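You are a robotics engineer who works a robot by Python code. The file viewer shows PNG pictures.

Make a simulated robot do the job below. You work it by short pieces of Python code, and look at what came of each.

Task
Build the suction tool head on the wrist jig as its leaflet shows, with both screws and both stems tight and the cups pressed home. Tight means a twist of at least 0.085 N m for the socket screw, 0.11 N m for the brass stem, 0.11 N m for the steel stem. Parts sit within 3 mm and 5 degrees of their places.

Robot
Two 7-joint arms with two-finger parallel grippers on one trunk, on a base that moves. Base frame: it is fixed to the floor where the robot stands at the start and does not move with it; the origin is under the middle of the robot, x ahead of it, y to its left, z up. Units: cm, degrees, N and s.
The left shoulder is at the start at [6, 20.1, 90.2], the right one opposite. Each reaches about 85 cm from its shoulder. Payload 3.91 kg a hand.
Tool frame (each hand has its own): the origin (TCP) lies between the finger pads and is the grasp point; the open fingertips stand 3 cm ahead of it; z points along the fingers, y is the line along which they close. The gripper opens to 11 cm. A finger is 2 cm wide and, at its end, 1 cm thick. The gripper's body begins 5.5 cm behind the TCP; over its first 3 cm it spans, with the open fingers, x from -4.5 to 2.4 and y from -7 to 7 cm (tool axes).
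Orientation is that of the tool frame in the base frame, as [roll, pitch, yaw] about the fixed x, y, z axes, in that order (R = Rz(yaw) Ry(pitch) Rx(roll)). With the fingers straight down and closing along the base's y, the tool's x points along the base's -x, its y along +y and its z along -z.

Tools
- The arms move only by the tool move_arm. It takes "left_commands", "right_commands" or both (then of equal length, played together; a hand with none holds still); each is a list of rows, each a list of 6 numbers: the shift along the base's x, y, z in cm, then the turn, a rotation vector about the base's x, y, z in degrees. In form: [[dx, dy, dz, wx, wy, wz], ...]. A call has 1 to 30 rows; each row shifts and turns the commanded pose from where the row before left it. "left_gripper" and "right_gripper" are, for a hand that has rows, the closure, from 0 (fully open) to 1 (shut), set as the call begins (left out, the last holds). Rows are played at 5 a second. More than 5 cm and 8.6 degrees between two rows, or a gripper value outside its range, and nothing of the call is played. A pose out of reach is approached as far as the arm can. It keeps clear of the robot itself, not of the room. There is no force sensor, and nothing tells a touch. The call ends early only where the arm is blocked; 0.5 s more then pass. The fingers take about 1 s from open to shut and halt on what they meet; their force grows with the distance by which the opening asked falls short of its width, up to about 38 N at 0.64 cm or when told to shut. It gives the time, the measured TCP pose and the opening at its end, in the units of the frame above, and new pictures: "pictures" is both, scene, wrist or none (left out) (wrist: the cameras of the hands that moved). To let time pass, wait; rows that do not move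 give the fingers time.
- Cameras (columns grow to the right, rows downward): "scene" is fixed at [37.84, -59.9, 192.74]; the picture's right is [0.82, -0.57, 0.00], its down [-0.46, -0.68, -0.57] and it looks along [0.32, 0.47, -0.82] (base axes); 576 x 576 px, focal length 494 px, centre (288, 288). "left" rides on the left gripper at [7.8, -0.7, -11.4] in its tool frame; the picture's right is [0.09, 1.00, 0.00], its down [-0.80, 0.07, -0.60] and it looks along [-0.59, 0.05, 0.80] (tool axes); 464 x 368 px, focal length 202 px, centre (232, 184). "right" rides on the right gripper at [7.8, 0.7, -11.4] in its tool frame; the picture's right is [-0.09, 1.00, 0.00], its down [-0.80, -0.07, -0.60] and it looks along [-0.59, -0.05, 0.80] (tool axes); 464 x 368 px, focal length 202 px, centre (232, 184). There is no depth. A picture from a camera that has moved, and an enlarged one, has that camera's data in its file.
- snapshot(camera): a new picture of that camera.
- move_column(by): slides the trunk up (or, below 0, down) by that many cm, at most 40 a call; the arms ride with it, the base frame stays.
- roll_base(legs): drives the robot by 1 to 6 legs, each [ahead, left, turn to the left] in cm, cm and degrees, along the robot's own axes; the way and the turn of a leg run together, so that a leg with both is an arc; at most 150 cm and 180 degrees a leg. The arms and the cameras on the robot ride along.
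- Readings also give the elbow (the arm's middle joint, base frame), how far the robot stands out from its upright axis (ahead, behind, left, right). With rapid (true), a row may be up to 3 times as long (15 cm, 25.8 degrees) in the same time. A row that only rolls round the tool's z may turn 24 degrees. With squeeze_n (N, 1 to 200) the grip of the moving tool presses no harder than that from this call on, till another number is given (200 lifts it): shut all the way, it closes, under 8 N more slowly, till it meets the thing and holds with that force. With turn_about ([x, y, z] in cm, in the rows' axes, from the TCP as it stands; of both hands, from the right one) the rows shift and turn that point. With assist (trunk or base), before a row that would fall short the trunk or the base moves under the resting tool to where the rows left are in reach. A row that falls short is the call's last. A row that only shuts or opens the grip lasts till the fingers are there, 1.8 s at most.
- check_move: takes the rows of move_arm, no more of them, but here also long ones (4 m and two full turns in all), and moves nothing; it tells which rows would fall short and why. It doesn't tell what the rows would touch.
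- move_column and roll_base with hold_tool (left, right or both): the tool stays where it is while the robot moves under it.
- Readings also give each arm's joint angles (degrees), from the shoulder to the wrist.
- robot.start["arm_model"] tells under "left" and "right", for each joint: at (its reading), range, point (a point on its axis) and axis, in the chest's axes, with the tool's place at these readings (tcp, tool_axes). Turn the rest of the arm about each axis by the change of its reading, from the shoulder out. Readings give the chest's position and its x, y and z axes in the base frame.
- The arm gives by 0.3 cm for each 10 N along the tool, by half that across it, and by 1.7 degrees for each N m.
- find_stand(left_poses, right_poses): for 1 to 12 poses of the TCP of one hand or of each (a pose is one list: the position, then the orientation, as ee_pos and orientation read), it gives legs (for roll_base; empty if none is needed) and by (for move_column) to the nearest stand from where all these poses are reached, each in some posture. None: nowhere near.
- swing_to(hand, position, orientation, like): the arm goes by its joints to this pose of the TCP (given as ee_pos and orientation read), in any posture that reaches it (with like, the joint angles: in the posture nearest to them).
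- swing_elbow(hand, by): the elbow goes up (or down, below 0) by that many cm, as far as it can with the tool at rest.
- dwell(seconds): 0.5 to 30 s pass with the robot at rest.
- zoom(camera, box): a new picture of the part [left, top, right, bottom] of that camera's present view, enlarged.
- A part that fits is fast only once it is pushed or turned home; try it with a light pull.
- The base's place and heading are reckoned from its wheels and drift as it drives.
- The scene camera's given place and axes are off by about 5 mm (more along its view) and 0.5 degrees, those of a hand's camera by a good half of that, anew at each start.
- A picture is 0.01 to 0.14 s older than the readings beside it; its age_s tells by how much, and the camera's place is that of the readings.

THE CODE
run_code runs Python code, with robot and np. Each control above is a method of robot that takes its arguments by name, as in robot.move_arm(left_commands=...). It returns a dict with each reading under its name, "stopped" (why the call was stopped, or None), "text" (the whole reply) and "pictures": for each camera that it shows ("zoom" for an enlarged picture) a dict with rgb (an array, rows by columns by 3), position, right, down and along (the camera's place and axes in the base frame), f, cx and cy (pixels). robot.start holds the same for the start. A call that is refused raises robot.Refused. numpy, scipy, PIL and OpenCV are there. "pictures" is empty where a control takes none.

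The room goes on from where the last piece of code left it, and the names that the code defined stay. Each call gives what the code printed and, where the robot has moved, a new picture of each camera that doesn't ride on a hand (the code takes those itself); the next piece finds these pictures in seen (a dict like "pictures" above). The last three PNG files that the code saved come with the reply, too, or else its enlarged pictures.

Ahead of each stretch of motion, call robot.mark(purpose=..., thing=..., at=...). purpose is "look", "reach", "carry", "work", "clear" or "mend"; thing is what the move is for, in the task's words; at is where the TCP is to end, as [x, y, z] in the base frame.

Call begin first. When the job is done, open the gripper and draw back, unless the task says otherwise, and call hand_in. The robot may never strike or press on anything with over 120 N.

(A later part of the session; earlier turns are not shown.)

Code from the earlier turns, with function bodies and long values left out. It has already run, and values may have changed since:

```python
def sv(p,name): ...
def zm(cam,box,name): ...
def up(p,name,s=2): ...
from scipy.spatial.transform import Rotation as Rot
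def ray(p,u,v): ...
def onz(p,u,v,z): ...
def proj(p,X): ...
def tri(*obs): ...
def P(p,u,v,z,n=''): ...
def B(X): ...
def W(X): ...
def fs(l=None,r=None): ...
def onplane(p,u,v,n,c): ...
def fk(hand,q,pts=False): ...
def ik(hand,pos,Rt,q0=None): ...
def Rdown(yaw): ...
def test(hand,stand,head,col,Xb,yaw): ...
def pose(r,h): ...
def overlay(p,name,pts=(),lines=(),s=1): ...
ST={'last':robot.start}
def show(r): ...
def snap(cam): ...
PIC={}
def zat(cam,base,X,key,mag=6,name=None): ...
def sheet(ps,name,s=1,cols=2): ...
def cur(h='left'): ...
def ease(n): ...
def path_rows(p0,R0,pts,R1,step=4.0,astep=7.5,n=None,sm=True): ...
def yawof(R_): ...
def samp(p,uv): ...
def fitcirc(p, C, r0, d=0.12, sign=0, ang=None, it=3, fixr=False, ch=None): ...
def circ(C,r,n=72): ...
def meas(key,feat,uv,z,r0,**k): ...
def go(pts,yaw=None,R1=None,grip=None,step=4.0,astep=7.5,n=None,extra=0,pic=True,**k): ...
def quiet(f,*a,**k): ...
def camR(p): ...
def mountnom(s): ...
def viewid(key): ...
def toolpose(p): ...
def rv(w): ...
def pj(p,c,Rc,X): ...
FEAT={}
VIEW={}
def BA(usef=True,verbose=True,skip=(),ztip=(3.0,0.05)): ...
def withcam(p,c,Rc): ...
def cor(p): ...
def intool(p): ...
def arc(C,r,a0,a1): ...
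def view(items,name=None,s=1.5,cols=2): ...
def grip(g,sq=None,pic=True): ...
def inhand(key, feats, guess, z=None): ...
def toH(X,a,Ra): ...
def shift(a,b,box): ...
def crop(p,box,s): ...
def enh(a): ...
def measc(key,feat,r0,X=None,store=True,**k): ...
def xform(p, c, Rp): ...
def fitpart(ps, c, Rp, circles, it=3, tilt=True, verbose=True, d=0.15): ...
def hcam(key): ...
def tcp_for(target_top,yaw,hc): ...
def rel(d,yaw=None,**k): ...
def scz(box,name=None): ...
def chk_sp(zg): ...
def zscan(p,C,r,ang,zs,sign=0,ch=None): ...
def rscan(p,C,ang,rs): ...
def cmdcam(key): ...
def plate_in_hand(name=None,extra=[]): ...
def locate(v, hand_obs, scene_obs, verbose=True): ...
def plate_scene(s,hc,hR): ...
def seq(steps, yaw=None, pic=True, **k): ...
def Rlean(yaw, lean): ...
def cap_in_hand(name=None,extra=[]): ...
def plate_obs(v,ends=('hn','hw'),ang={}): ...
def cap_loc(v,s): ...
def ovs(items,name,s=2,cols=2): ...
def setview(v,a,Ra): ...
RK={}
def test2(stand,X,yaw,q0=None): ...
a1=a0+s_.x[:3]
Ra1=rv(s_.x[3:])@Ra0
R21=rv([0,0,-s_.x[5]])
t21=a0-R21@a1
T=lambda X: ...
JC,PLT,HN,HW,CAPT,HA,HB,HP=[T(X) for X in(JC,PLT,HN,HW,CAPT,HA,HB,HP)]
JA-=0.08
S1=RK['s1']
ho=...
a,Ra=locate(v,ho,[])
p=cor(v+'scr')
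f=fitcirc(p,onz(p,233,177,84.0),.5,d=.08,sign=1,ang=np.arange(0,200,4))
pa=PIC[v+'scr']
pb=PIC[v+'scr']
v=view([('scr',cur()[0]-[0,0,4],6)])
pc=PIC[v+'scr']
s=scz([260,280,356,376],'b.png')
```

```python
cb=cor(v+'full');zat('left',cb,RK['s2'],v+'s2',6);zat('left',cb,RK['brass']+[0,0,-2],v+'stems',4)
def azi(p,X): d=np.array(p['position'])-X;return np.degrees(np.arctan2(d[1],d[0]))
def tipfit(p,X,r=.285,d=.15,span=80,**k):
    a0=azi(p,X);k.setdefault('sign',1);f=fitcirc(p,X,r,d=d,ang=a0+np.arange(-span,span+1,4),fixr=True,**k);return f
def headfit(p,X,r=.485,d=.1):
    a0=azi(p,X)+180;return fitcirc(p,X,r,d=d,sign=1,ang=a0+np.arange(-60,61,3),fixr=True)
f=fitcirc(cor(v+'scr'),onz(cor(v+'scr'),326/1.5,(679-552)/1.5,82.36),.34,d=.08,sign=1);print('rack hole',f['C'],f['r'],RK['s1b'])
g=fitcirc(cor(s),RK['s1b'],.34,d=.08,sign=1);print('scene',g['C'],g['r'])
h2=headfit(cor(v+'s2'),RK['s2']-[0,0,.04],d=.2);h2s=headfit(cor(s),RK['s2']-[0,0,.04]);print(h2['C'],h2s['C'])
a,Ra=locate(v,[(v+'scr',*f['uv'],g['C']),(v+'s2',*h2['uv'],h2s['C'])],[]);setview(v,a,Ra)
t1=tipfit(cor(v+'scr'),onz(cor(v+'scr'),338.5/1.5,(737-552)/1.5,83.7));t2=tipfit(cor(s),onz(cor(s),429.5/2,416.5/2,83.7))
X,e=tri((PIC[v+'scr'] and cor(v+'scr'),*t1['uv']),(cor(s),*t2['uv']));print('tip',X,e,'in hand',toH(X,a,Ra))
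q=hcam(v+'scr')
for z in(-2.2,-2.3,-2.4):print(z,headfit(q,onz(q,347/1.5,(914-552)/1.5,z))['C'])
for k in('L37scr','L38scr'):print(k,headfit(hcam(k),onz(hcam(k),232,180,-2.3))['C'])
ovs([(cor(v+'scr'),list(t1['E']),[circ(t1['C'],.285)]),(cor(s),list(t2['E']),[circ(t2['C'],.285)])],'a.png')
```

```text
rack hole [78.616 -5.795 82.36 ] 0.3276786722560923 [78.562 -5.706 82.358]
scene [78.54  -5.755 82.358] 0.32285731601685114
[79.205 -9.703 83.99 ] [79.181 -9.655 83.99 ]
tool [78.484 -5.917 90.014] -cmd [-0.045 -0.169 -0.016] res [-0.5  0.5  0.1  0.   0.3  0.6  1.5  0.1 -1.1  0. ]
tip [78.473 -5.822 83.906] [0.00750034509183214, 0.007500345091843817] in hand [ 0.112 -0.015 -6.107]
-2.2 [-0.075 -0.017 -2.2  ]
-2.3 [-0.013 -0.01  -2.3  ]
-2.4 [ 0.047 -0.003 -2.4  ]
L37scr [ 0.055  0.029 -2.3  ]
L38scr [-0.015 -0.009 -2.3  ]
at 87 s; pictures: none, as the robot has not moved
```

```python
ST['tip']=np.array([0.11,-0.015,-6.11]);Y0=176
Ph=HB+[0,0,.55]-rv([0,0,Y0])@ST['tip'];print(Ph)
p0=ST['cmd'][0]
r=go([[p0[0]-.3,p0[1]+.5,98],[73,7,98.6],[Ph[0],Ph[1],98],Ph],yaw=Y0,step=3,astep=8.3)
print([l for l in r['text'].split('\n') if 'allow' in l])
v=view([('scr',cur()[0]-[0,0,5],6),('hn',HN,6),('hw',HW,6)],'a.png')
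s=scz([195,235,291,331],'b.png')
```

```text
[71.059 10.875 96.71 ]
t 90.2 stopped None L [70.8, 10.8, 96.65] [179.9, 0.1, -3.9] w 0.97 q [-2.5, 17.9, -36.5, 90.3, -7.1, 64.7, 146.0] el [46.61, -3.42, 130.48]
  rows 12 err [-0.259 -0.075 -0.06 ] [-0.093  0.107  0.1  ]
["left joints allow a turn about the tool's z of: [330.0, -80.0]"]
view L40
at 90 s; pictures: scene, a.png, b.png
```

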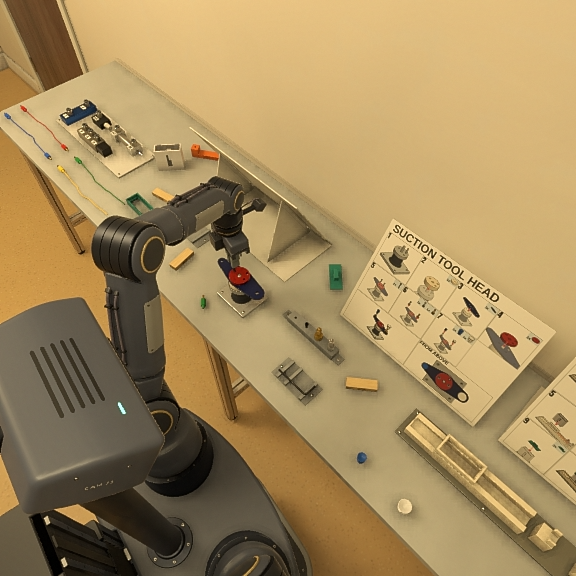

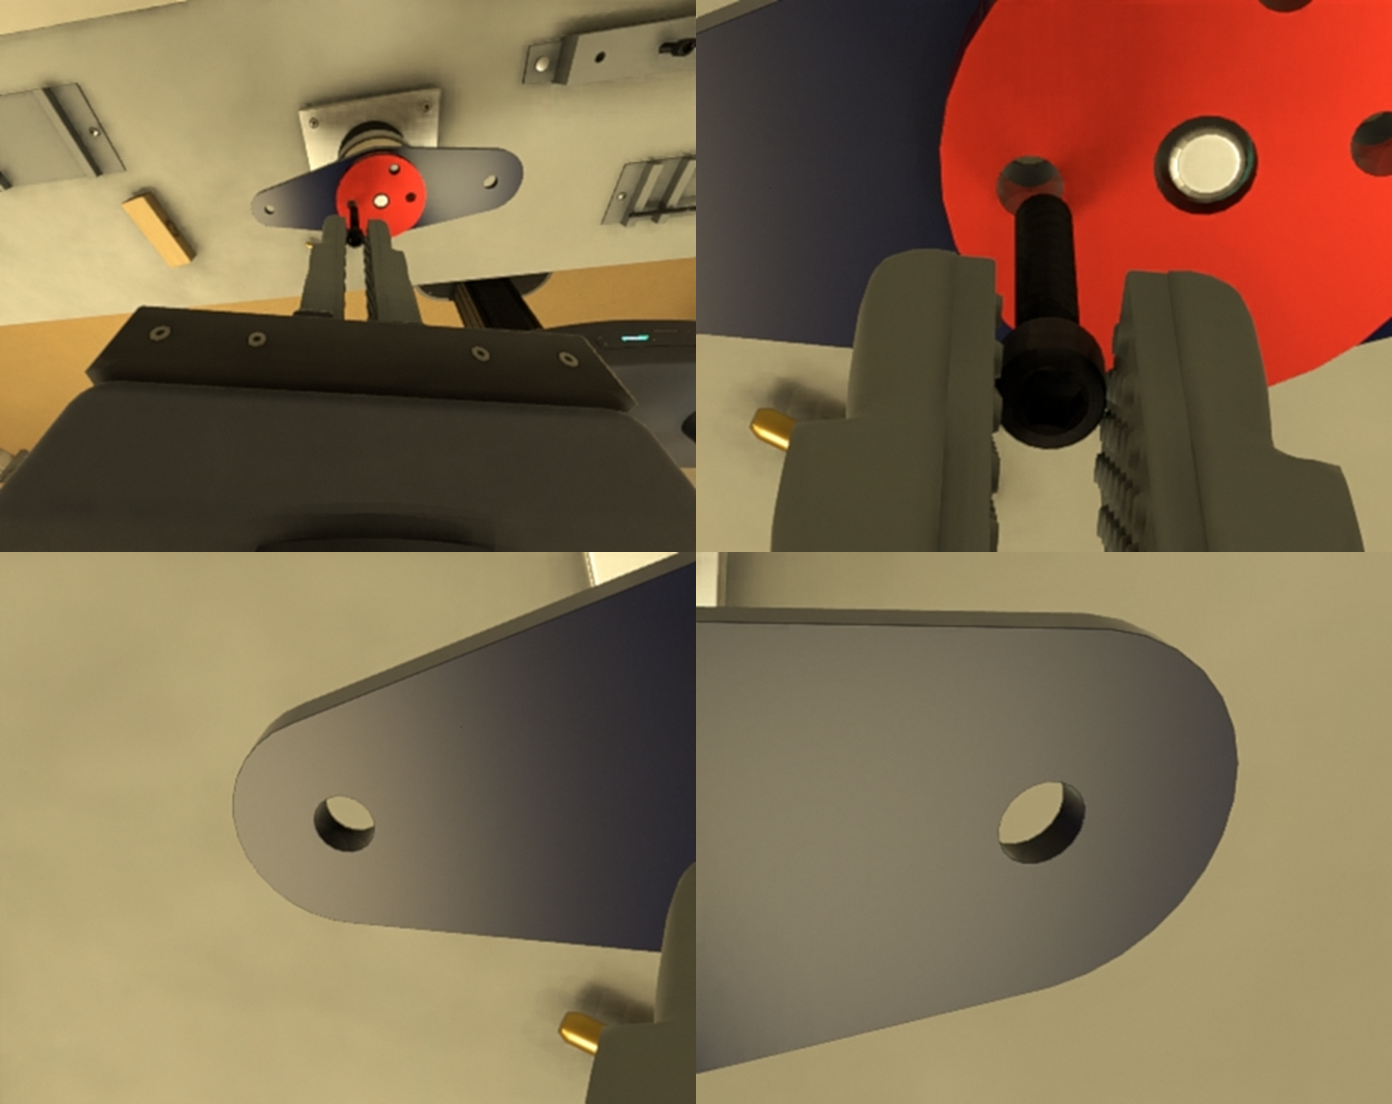

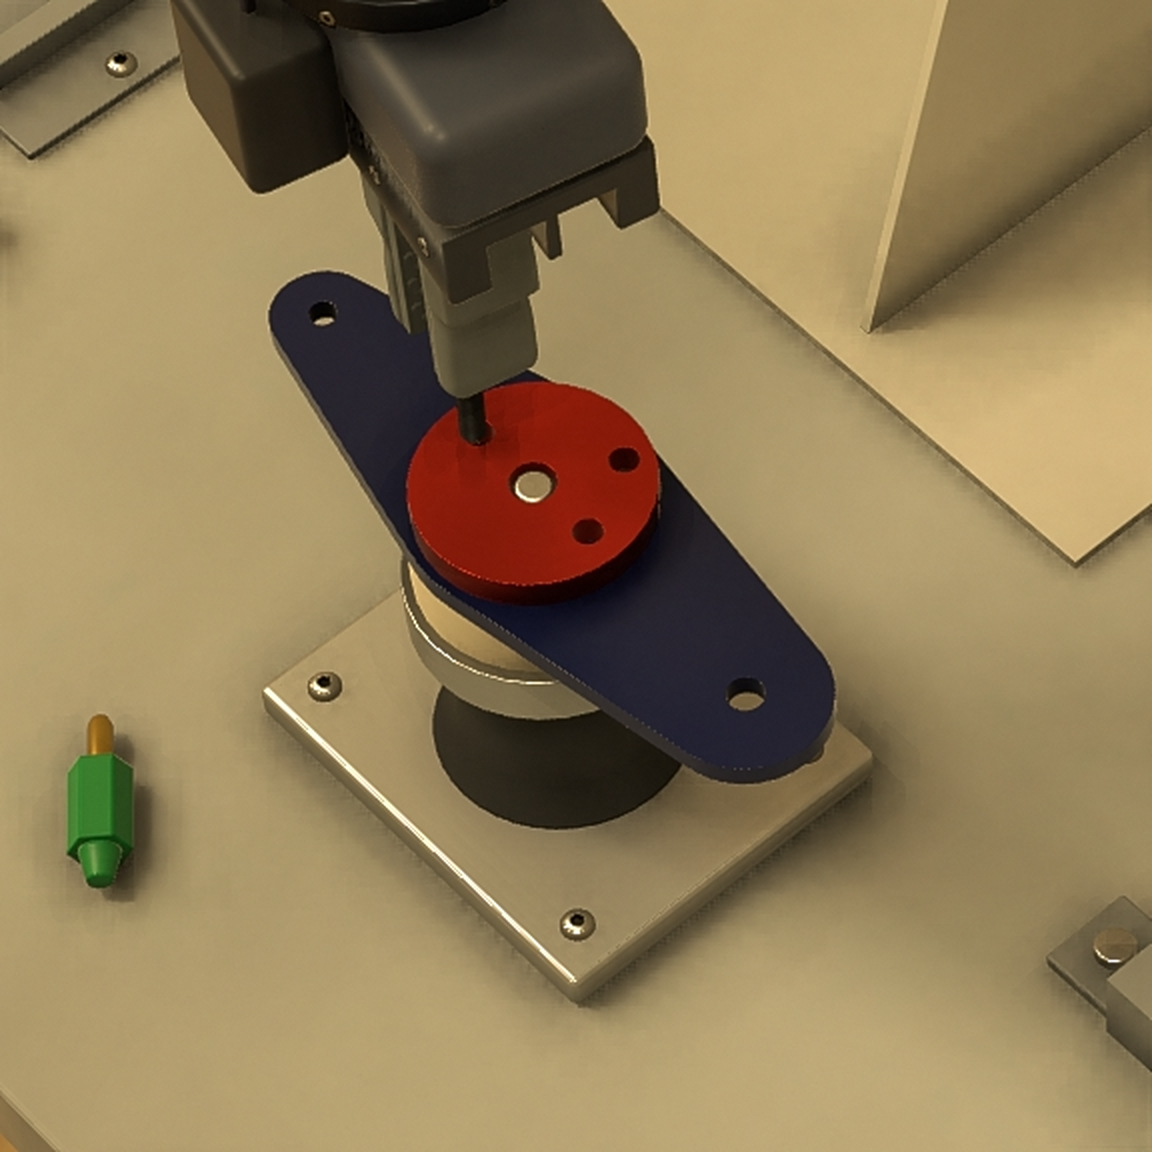

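```python
kred=dict(sign=1,ch=(1,-1,0))
def jigloc(v,items,verbose=True,it=2,d0=.25):
    # items: (picture suffix, world point, radius, kwargs)
    VIEW.pop(v,None);its=[]
    for k in range(it):
        ho=[];its=[]
        for n,X,r0,kw in items:
            if k==0 and kw.get('sign',0)==0:continue
            p=cor(v+n);f=fitcirc(p,X,r0,d=d0 if k==0 else .06,fixr=True,**kw)
            if f['n']>=14:ho.append((v+n,*f['uv'],X));its.append((p,list(f['E']),[circ(f['C'],r0)]))
            if verbose and k==it-1:print(n,f['C']-X,f['n'],round(f['sd'],3))
        a,Ra=locate(v,ho,[],verbose and k==it-1);setview(v,a,Ra)
    return a,Ra,its
cb=cor(v+'full');zat('left',cb,CAPT,v+'cap',4)
JIT=[('cap',CAPT,.52,kred),('cap',HA,.328,kred),('cap',HP,.328,kred),('cap',CAPT,2.69,dict(sign=-1,ch=(1,-1,0),ang=np.r_[-100:100:3])),('hn',HN,.325,dict(sign=0)),('hw',HW,.422,dict(sign=0))]
a,Ra,its=jigloc(v,JIT)
f=fitcirc(cor(v+'scr'),HB,.328,d=.06,fixr=True,ang=np.arange(-90,110,4),**kred);print('target hole',f['C']-HB,f['n'])
Xt=a+Ra@Rdown(0).T@ST['tip'];print('tip predicted',Xt-HB)
t1=tipfit(cor(v+'scr'),Xt,d=.08)
p=cor(s);up({'rgb':crop(p,(210,180,270,240),8)},'b.png',2)
print('tip hand',t1['C']-HB,t1['n'],'scene px',proj(p,t1['C']))
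ovs([(cor(v+'scr'),list(t1['E']),[circ(t1['C'],.285),circ(HB,.328)]),(cor(s),[],[circ(t1['C'],.285)])],'a.png')
```

```text
cap [0.001 0.002 0.   ] 72 0.004
cap [-0.002 -0.003  0.   ] 72 0.008
cap [0.001 0.004 0.   ] 72 0.006
cap [0.007 0.004 0.   ] 66 0.006
hn [-0.018  0.009  0.   ] 72 0.006
hw [-0.011 -0.007  0.   ] 67 0.006
tool [70.915 10.74  96.613] -cmd [-0.144 -0.135 -0.097] res [-0.6 -0.4  0.  -0.1  0.  -0.1  0.   0.3 -0.1  0.2  0.1  0.3  0.1  0.5  0.1 -0.4 -0.  -0.3]
target hole [0.019 0.003 0.   ] 50
tip predicted [-0.15  -0.138  0.453]
tip hand [-0.143 -0.14   0.453] 41 scene px [237.216 214.039]
at 90 s; pictures: b.png
```

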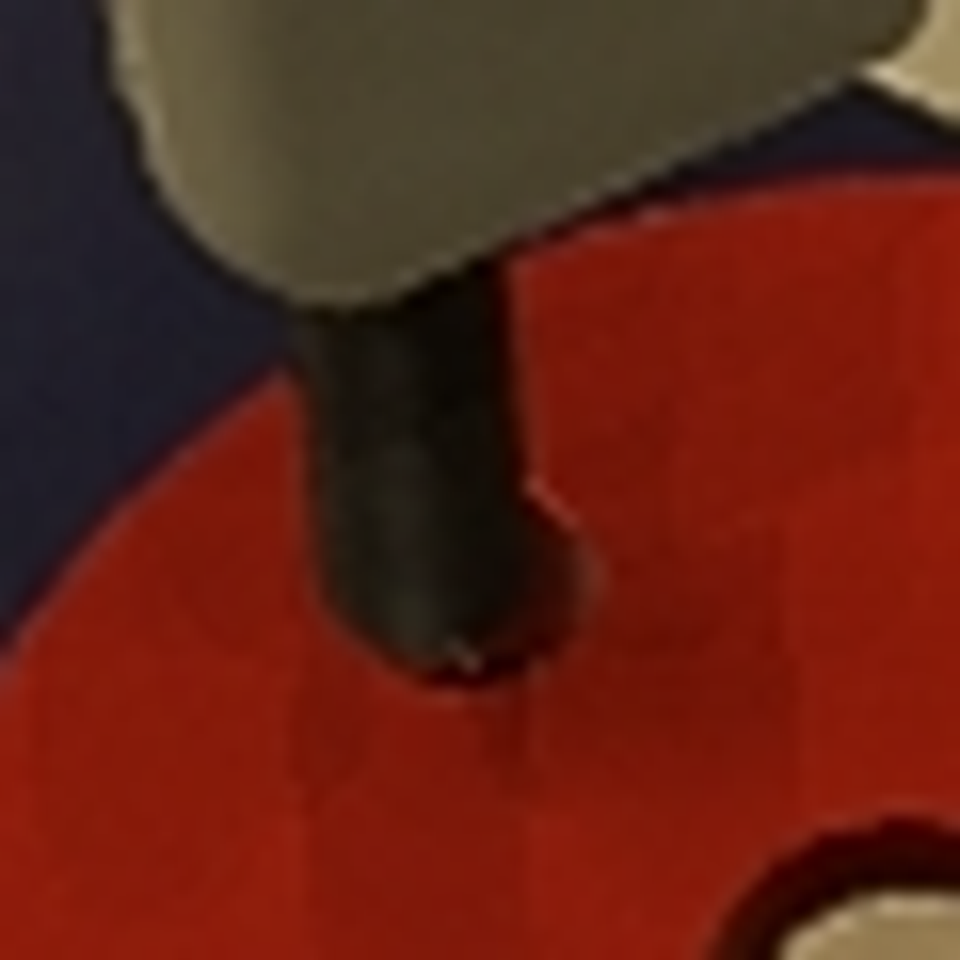

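```python
def scr_view(H,name='a.png',tip=True):
    v=view([('scr',cur()[0]-[0,0,4.5],6),('cap',CAPT,4),('hn',HN,6),('hw',HW,6)])
    a,Ra,its=jigloc(v,[x for x in JIT if np.linalg.norm(x[1]-H)>.01],verbose=False)
    print('tool-hole',a-H,'tool-cmd',a-ST['cmd'][0],'tilt',Rot.from_matrix(Ra@ST['cmd'][1].T).as_rotvec(degrees=True))
    s=scz([195,235,291,331]);L=[]
    if tip:
        Xt=a+Ra@Rdown(0).T@ST['tip'];t1=tipfit(cor(v+'scr'),Xt,d=.08);print('tip pred',Xt-H,'seen',t1['C']-H,t1['n'])
    u,w=proj(cor(s),H).astype(int)
    sheet([crop(PIC[v+'scr'],(0,0,464,368),2),crop(PIC[s],(u-77,w-80,u+77,w+42),6)],name)
    return v,s,a,Ra
r=seq([[.15,.14,-.1],[0,0,-.1]])
v,s,a,Ra=scr_view(HB)
```

```text
t 90.8 stopped None L [71.05, 10.75, 96.5] [180.0, 0.1, -4.1] w 0.97 q [-2.4, 18.2, -36.4, 90.0, -7.0, 64.7, 145.7] el [46.71, -3.18, 130.53]
  rows 2 err [-0.159 -0.265 -0.01 ] [ 0.007  0.1   -0.1  ]
view L41
tool-hole [ 0.095 -0.092  6.492] tool-cmd [-0.164 -0.209  0.032] tilt [-0.027  0.065 -0.075]
tip pred [-0.021 -0.072  0.382] seen [-0.012 -0.071  0.382] 41
at 91 s; pictures: scene, a.png
```

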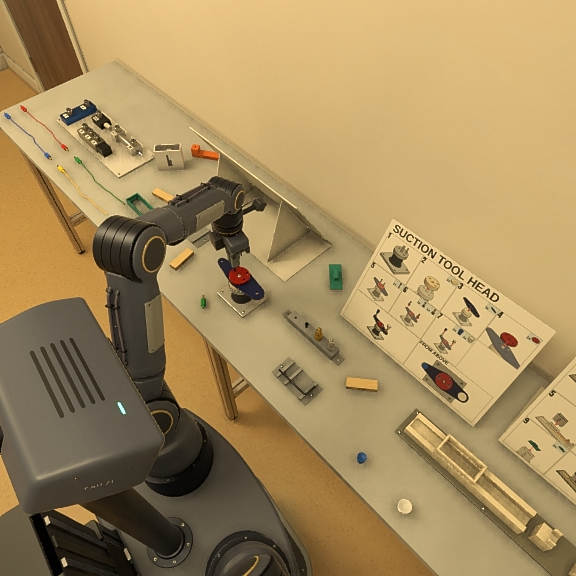

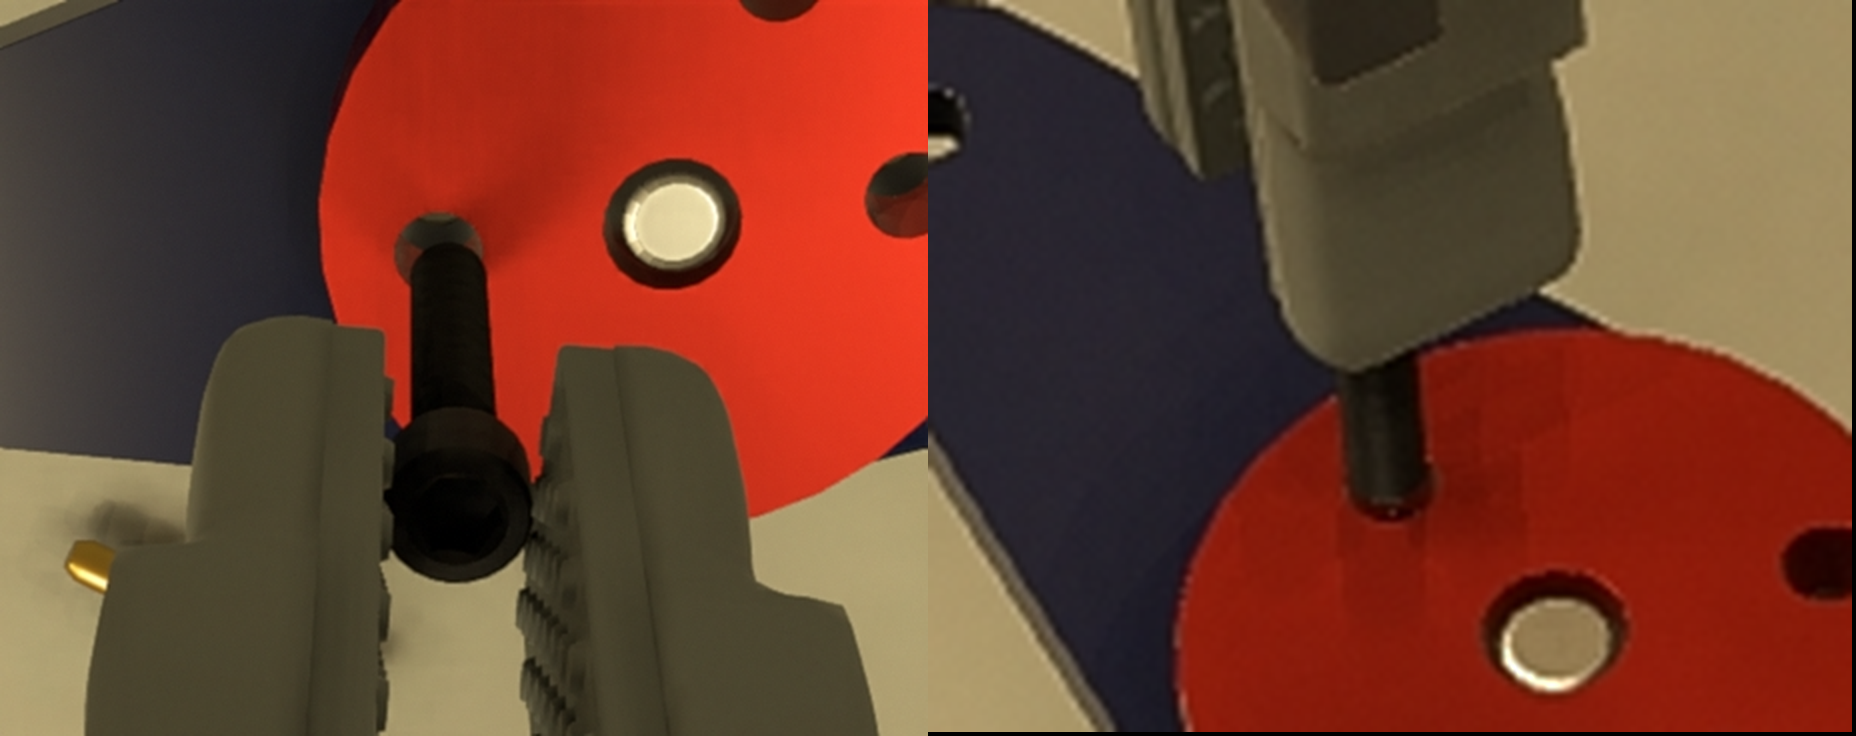

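```python
r=seq([[.0,.08,-.1],[0,0,-.2],[0,0,-.25],[0,0,-.25]])
v,s,a,Ra=scr_view(HB,tip=False)
q=hcam(v+'scr');print(headfit(q,[0,0,-2.32])['C'])
```

```text
t 91.9 stopped None L [71.24, 10.94, 95.64] [179.9, 0.1, -4.0] w 0.97 q [-1.6, 19.2, -36.3, 90.2, -6.3, 63.4, 145.2] el [47.11, -3.18, 130.43]
  rows 4 err [ 0.031 -0.155 -0.07 ] [-0.093  0.107  0.   ]
view L42
tool-hole [0.278 0.02  5.639] tool-cmd [ 0.019 -0.177 -0.021] tilt [-0.048  0.048 -0.003]
[-0.005 -0.008 -2.32 ]
at 92 s; pictures: scene, a.png
```

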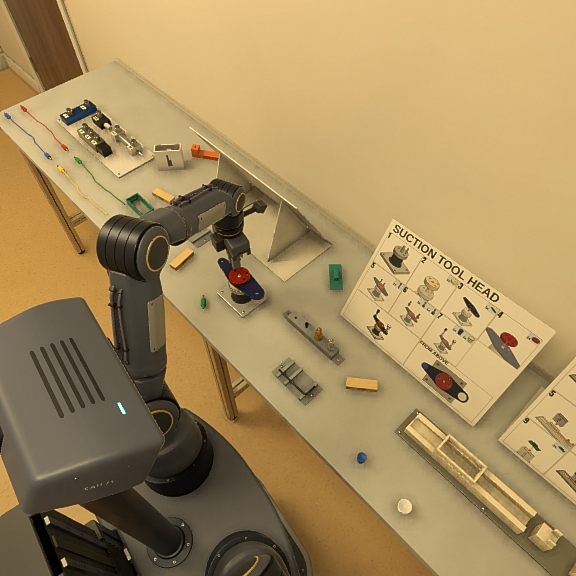

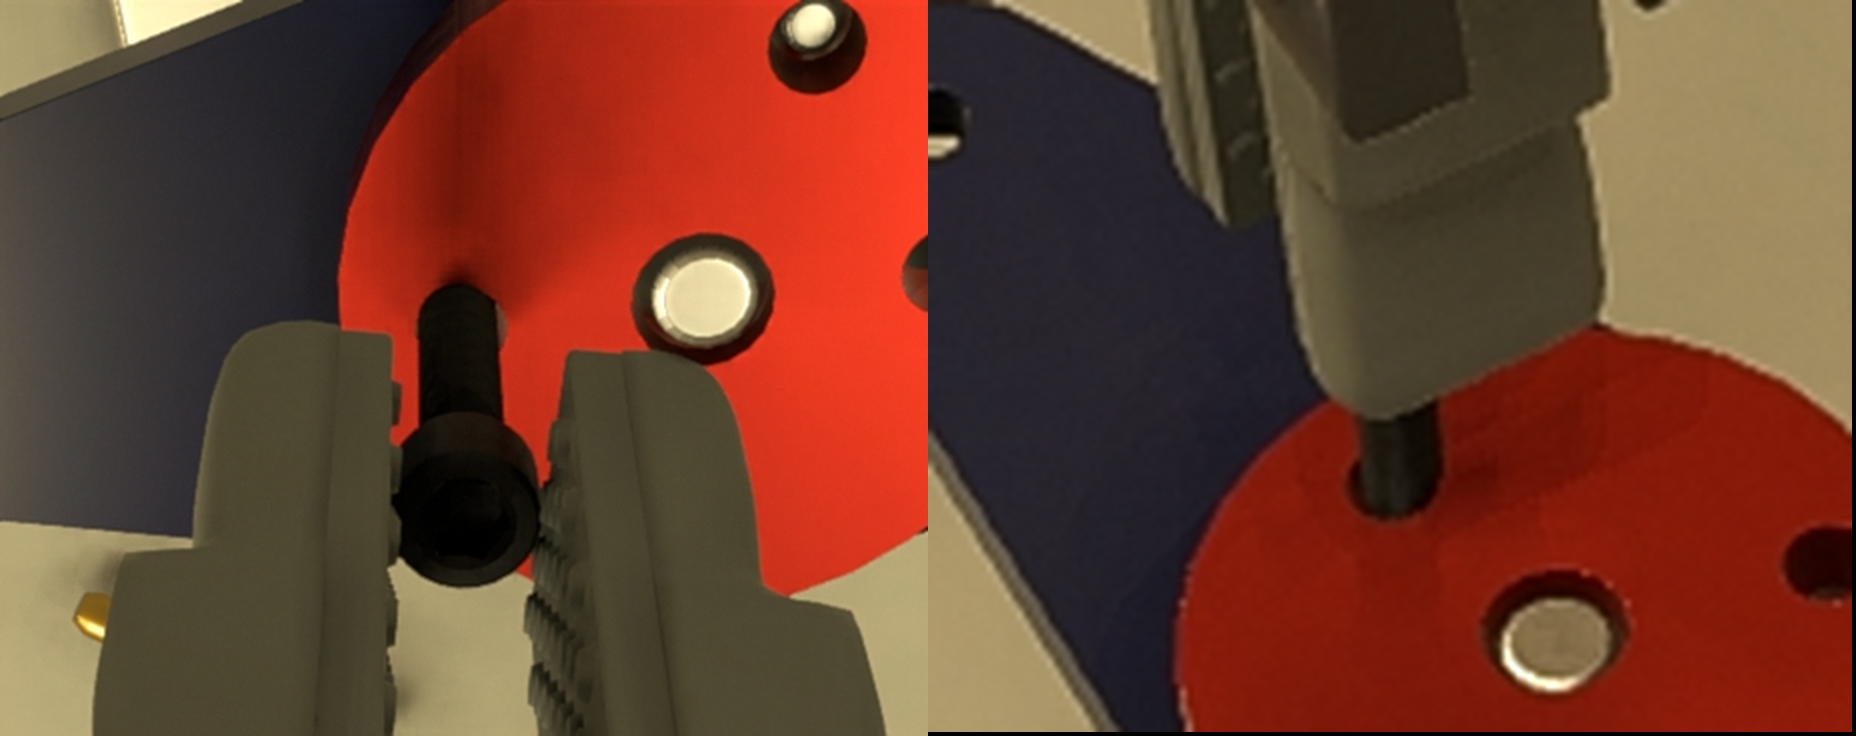

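```python
r=seq([[-.14,-.01,-.1],[-.12,-.01,-.2],[0,0,-.4],[0,0,-.5],[0,0,-.5],[0,0,-.4]])
v,s,a,Ra=scr_view(HB,tip=False)
q=hcam(v+'scr');print(headfit(q,[0,0,-2.32])['C'])
```

```text
t 93.4 stopped None L [70.77, 11.06, 93.66] [179.9, 0.0, -4.1] w 0.97 q [-0.2, 20.5, -36.3, 92.5, -5.4, 59.8, 144.1] el [48.03, -3.01, 130.12]
  rows 6 err [-0.179 -0.015  0.05 ] [-0.1    0.007 -0.1  ]
view L43
tool-hole [-0.022  0.1    3.545] tool-cmd [-0.021 -0.078 -0.015] tilt [-0.113  0.019 -0.163]
[-0.006 -0.007 -2.32 ]
at 93 s; pictures: scene, a.png
```

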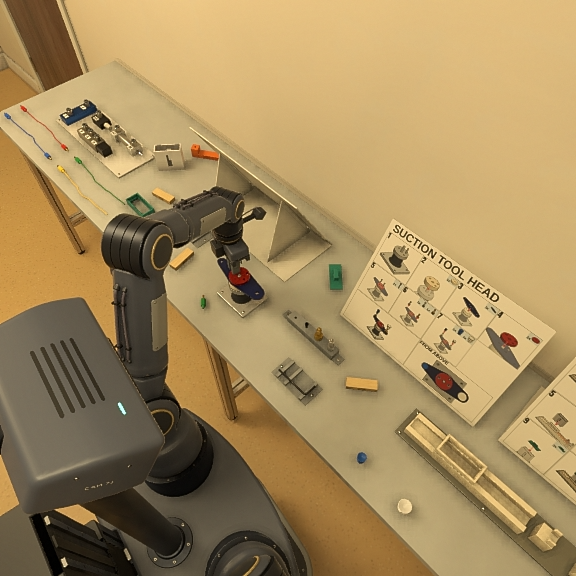

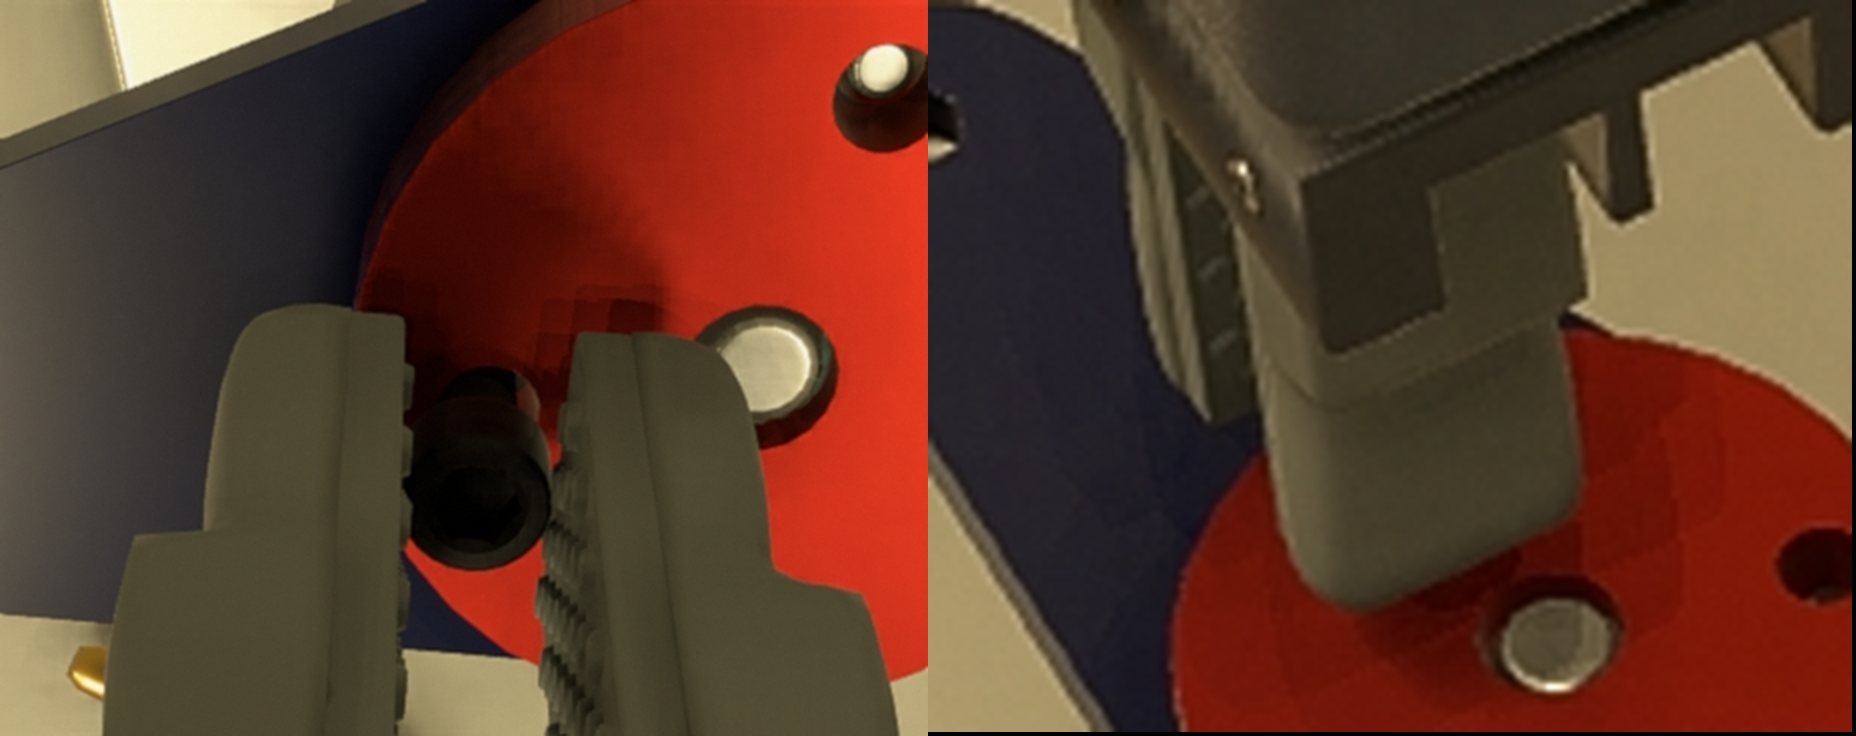

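```python
r=seq([[.04,-.11,-.1],[0,0,-.2],[0,0,-.18]])
v,s,a,Ra=scr_view(HB,tip=False)
q=hcam(v+'scr');print(headfit(q,[0,0,-2.32])['C'])
```

```text
t 94.3 stopped None L [70.85, 10.87, 93.28] [180.0, 0.0, -4.0] w 0.96 q [-0.3, 20.8, -36.3, 92.8, -5.4, 59.2, 144.3] el [47.85, -3.12, 129.86]
  rows 3 err [-0.139 -0.095  0.15 ] [0. 0. 0.]
view L44
tool-hole [-0.014 -0.035  3.274] tool-cmd [-0.052 -0.102  0.194] tilt [ 0.011 -0.02  -0.048]
[-0.059 -0.008 -2.32 ]
at 94 s; pictures: scene, a.png
```

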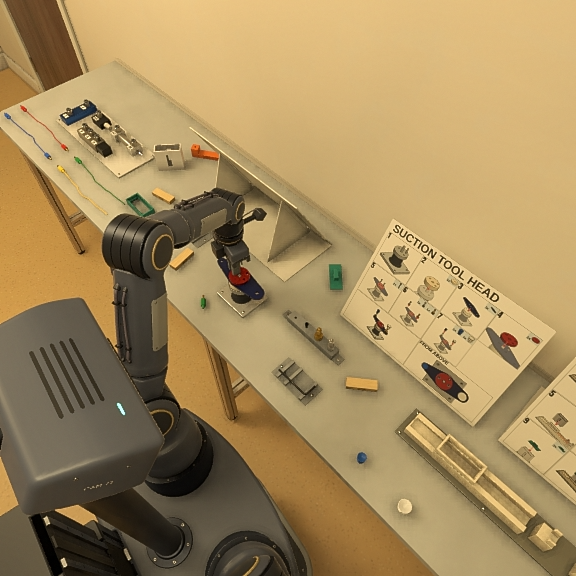

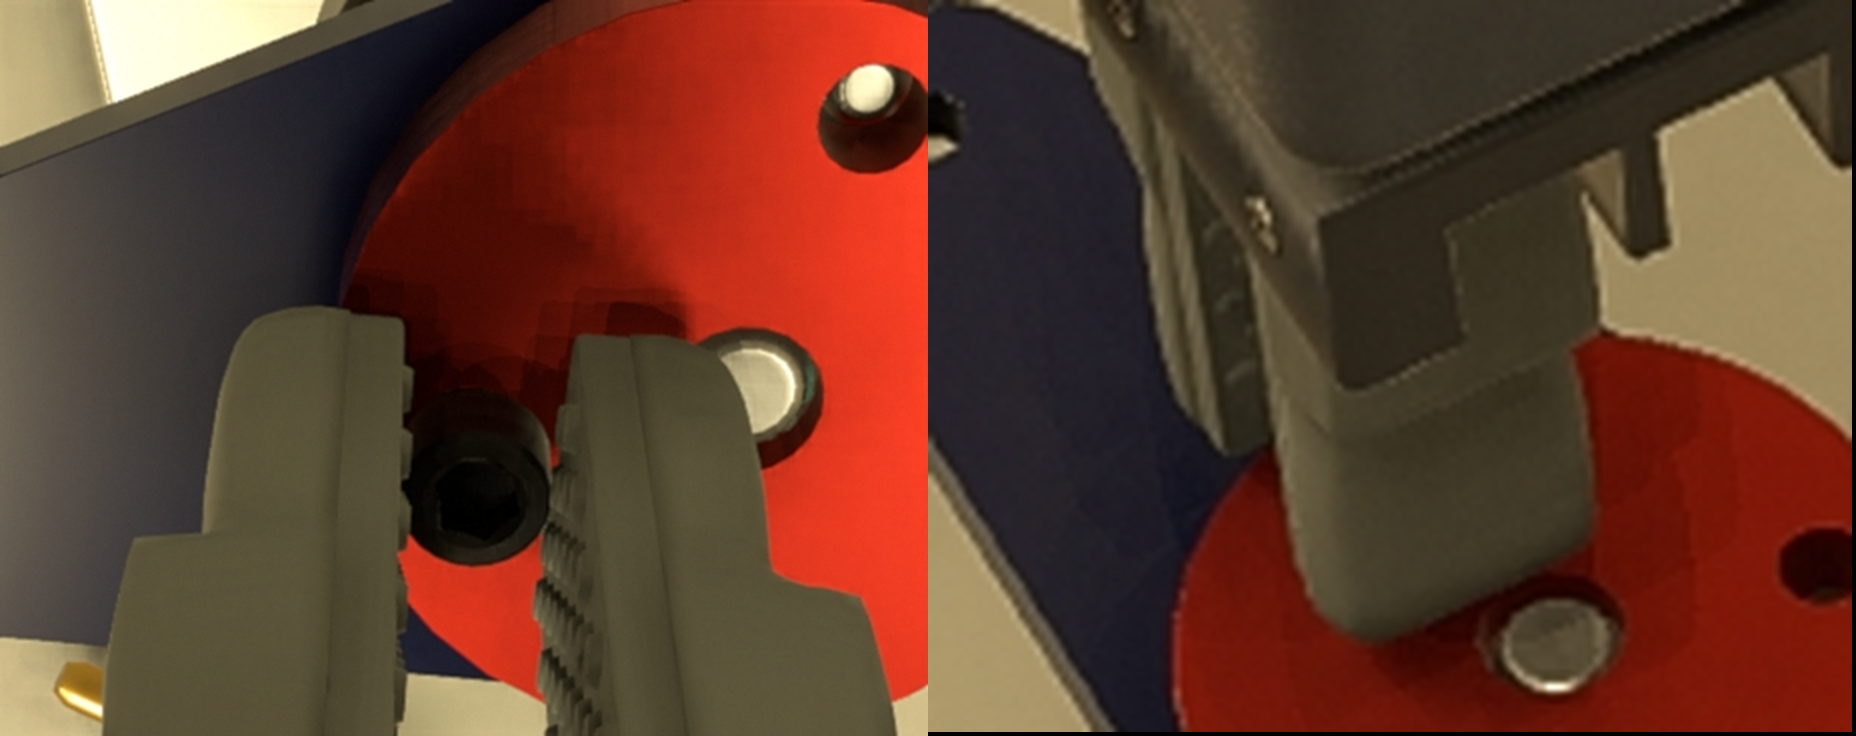

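```python
def stackcheck(s):
    for n,X,r0,kw in(('cap c',CAPT,.52,kred),('cap p',HP,.325,kred),('cap a',HA,.325,kred),('cap rim',CAPT,2.69,dict(sign=-1,ch=(1,-1,0),ang=np.r_[-60:40:3,150:200:3])),('hn',HN,.35,dict(sign=1,ch=(-1,-1,1.5))),('hw',HW,.425,dict(sign=1,ch=(-1,-1,1.5)))):
        f=fitcirc(cor(s),X,r0,d=.12,**kw);print(n,f['C']-X,f['n'],end='; ')
    print()
stackcheck(s)
a,Ra,its=jigloc(v,[('cap',JC*[1,1,0]+[0,0,89.91],.36,dict(sign=-1))]+JIT)
def gam(a,g=0.5): return (255*(a/255.)**g).astype(np.uint8)
sheet([gam(crop(PIC['L43scr'],(170,150,310,300),5)),gam(crop(PIC[v+'scr'],(170,150,310,300),5))],'a.png')
up(PIC[v+'cap'],'b.png')
```

```text
cap c [-0.038  0.001  0.   ] 48; cap p [-0.027  0.008  0.   ] 70; cap a [-0.033 -0.002  0.   ] 68; cap rim [-0.049 -0.02   0.   ] 50; hn [-0.019  0.014  0.   ] 48; hw [0.   0.02 0.  ] 50; 
cap [0.014 0.    0.   ] 31 0.014
cap [ 0.007 -0.006  0.   ] 42 0.003
cap [0.004 0.002 0.   ] 72 0.009
cap [-0.     0.001  0.   ] 72 0.009
cap [-0.008  0.002  0.   ] 57 0.008
hn [ 0.005 -0.039  0.   ] 72 0.007
hw [0.02  0.035 0.   ] 60 0.006
tool [70.937 10.862 93.325] -cmd [-0.053 -0.102  0.195] res [-0.2  0.5  1.1 -0.2  0.  -0.5  0.1  0.2 -0.2 -0.1 -0.1 -0.2 -0.  -0.   0.2 -0.6 -0.4  0.   0.2  0.6]
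at 94 s; pictures: a.png, b.png
```

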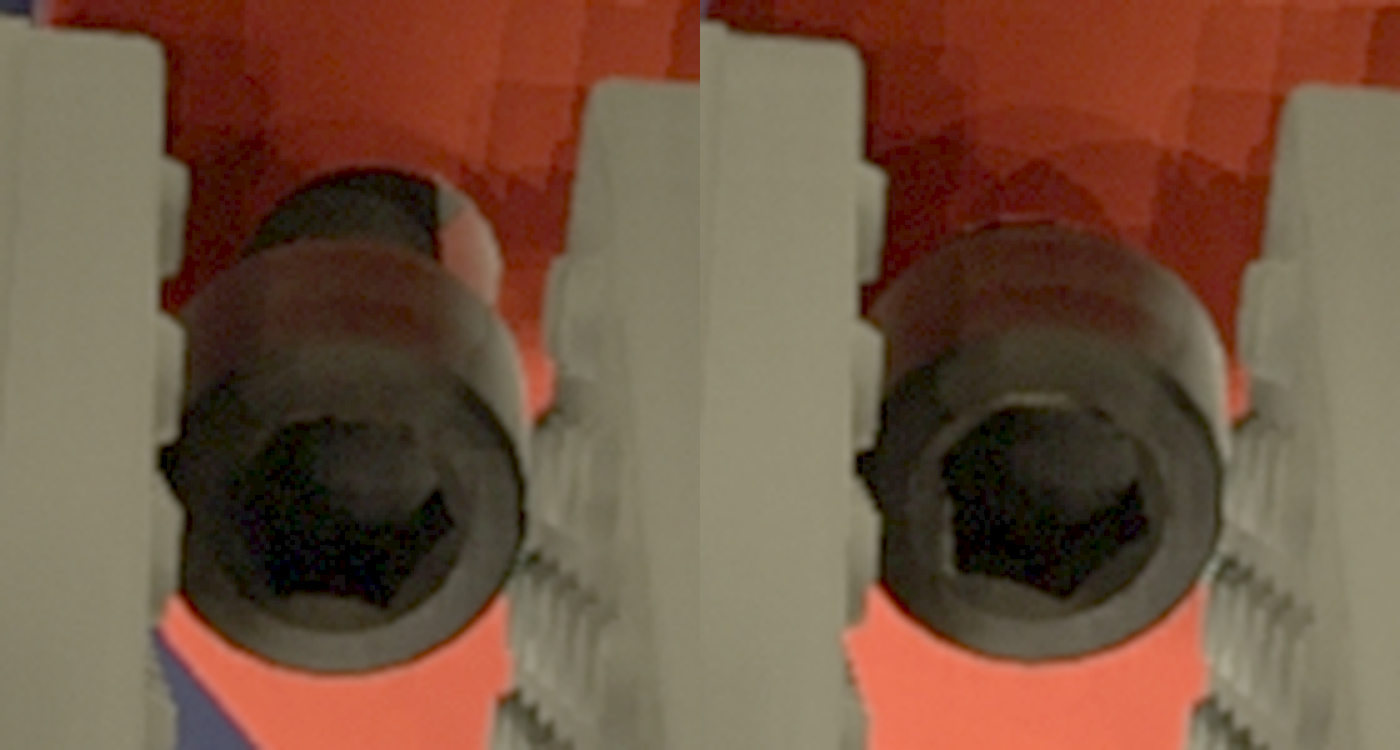

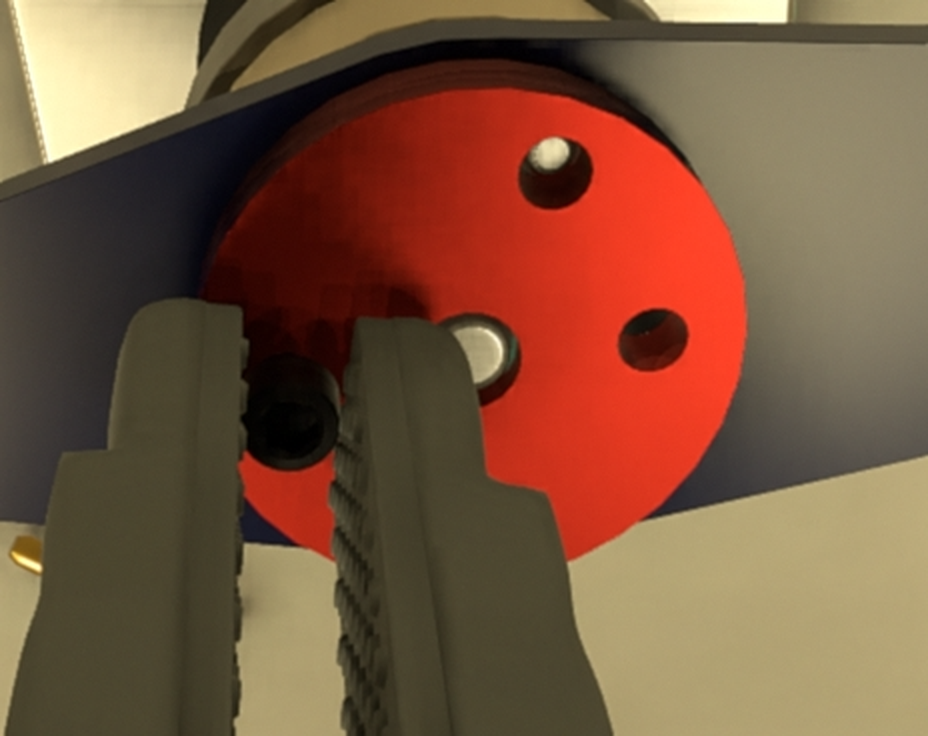

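```python
def roll(deg,pic=True,maxstep=22,**k):
    n=2
    while np.diff(ease(n)).max()*abs(deg)>maxstep:n+=1
    return seq([[0,0,0,x] for x in np.diff(ease(n))*deg],pic=pic,**k)
robot.mark(purpose='work',thing='socket screw',at=[float(HB[0]),float(HB[1]),93.2])
r=roll(-300)
print([l for l in r['text'].split('\n') if 'allow' in l])
v=view([('scr',cur()[0]-[0,0,2.5],6),('cap',CAPT,4),('hn',HN,6),('hw',HW,6)],'a.png',s=1,cols=3)
sheet([gam(crop(PIC['L44scr'],(170,150,310,300),5)),gam(crop(PIC[v+'scr'],(160,110,300,260),5))],'b.png')
q=hcam(v+'scr');print(headfit(q,[0,0,-2.32])['C'])
```

```text
t 97.8 stopped None L [70.86, 10.91, 93.23] [-179.9, -0.2, 56.0] w 0.91 q [38.5, 18.1, 14.1, 93.1, -25.6, 62.6, -139.8] el [44.19, 3.21, 128.15]
  rows 16 err [-0.129 -0.055  0.1  ] [ 0.222 -0.029  0.   ]
["left joints allow a turn about the tool's z of: [40.0, -360.0]"]
view L45
[-0.014 -0.005 -2.32 ]
at 98 s; pictures: scene, a.png, b.png
```

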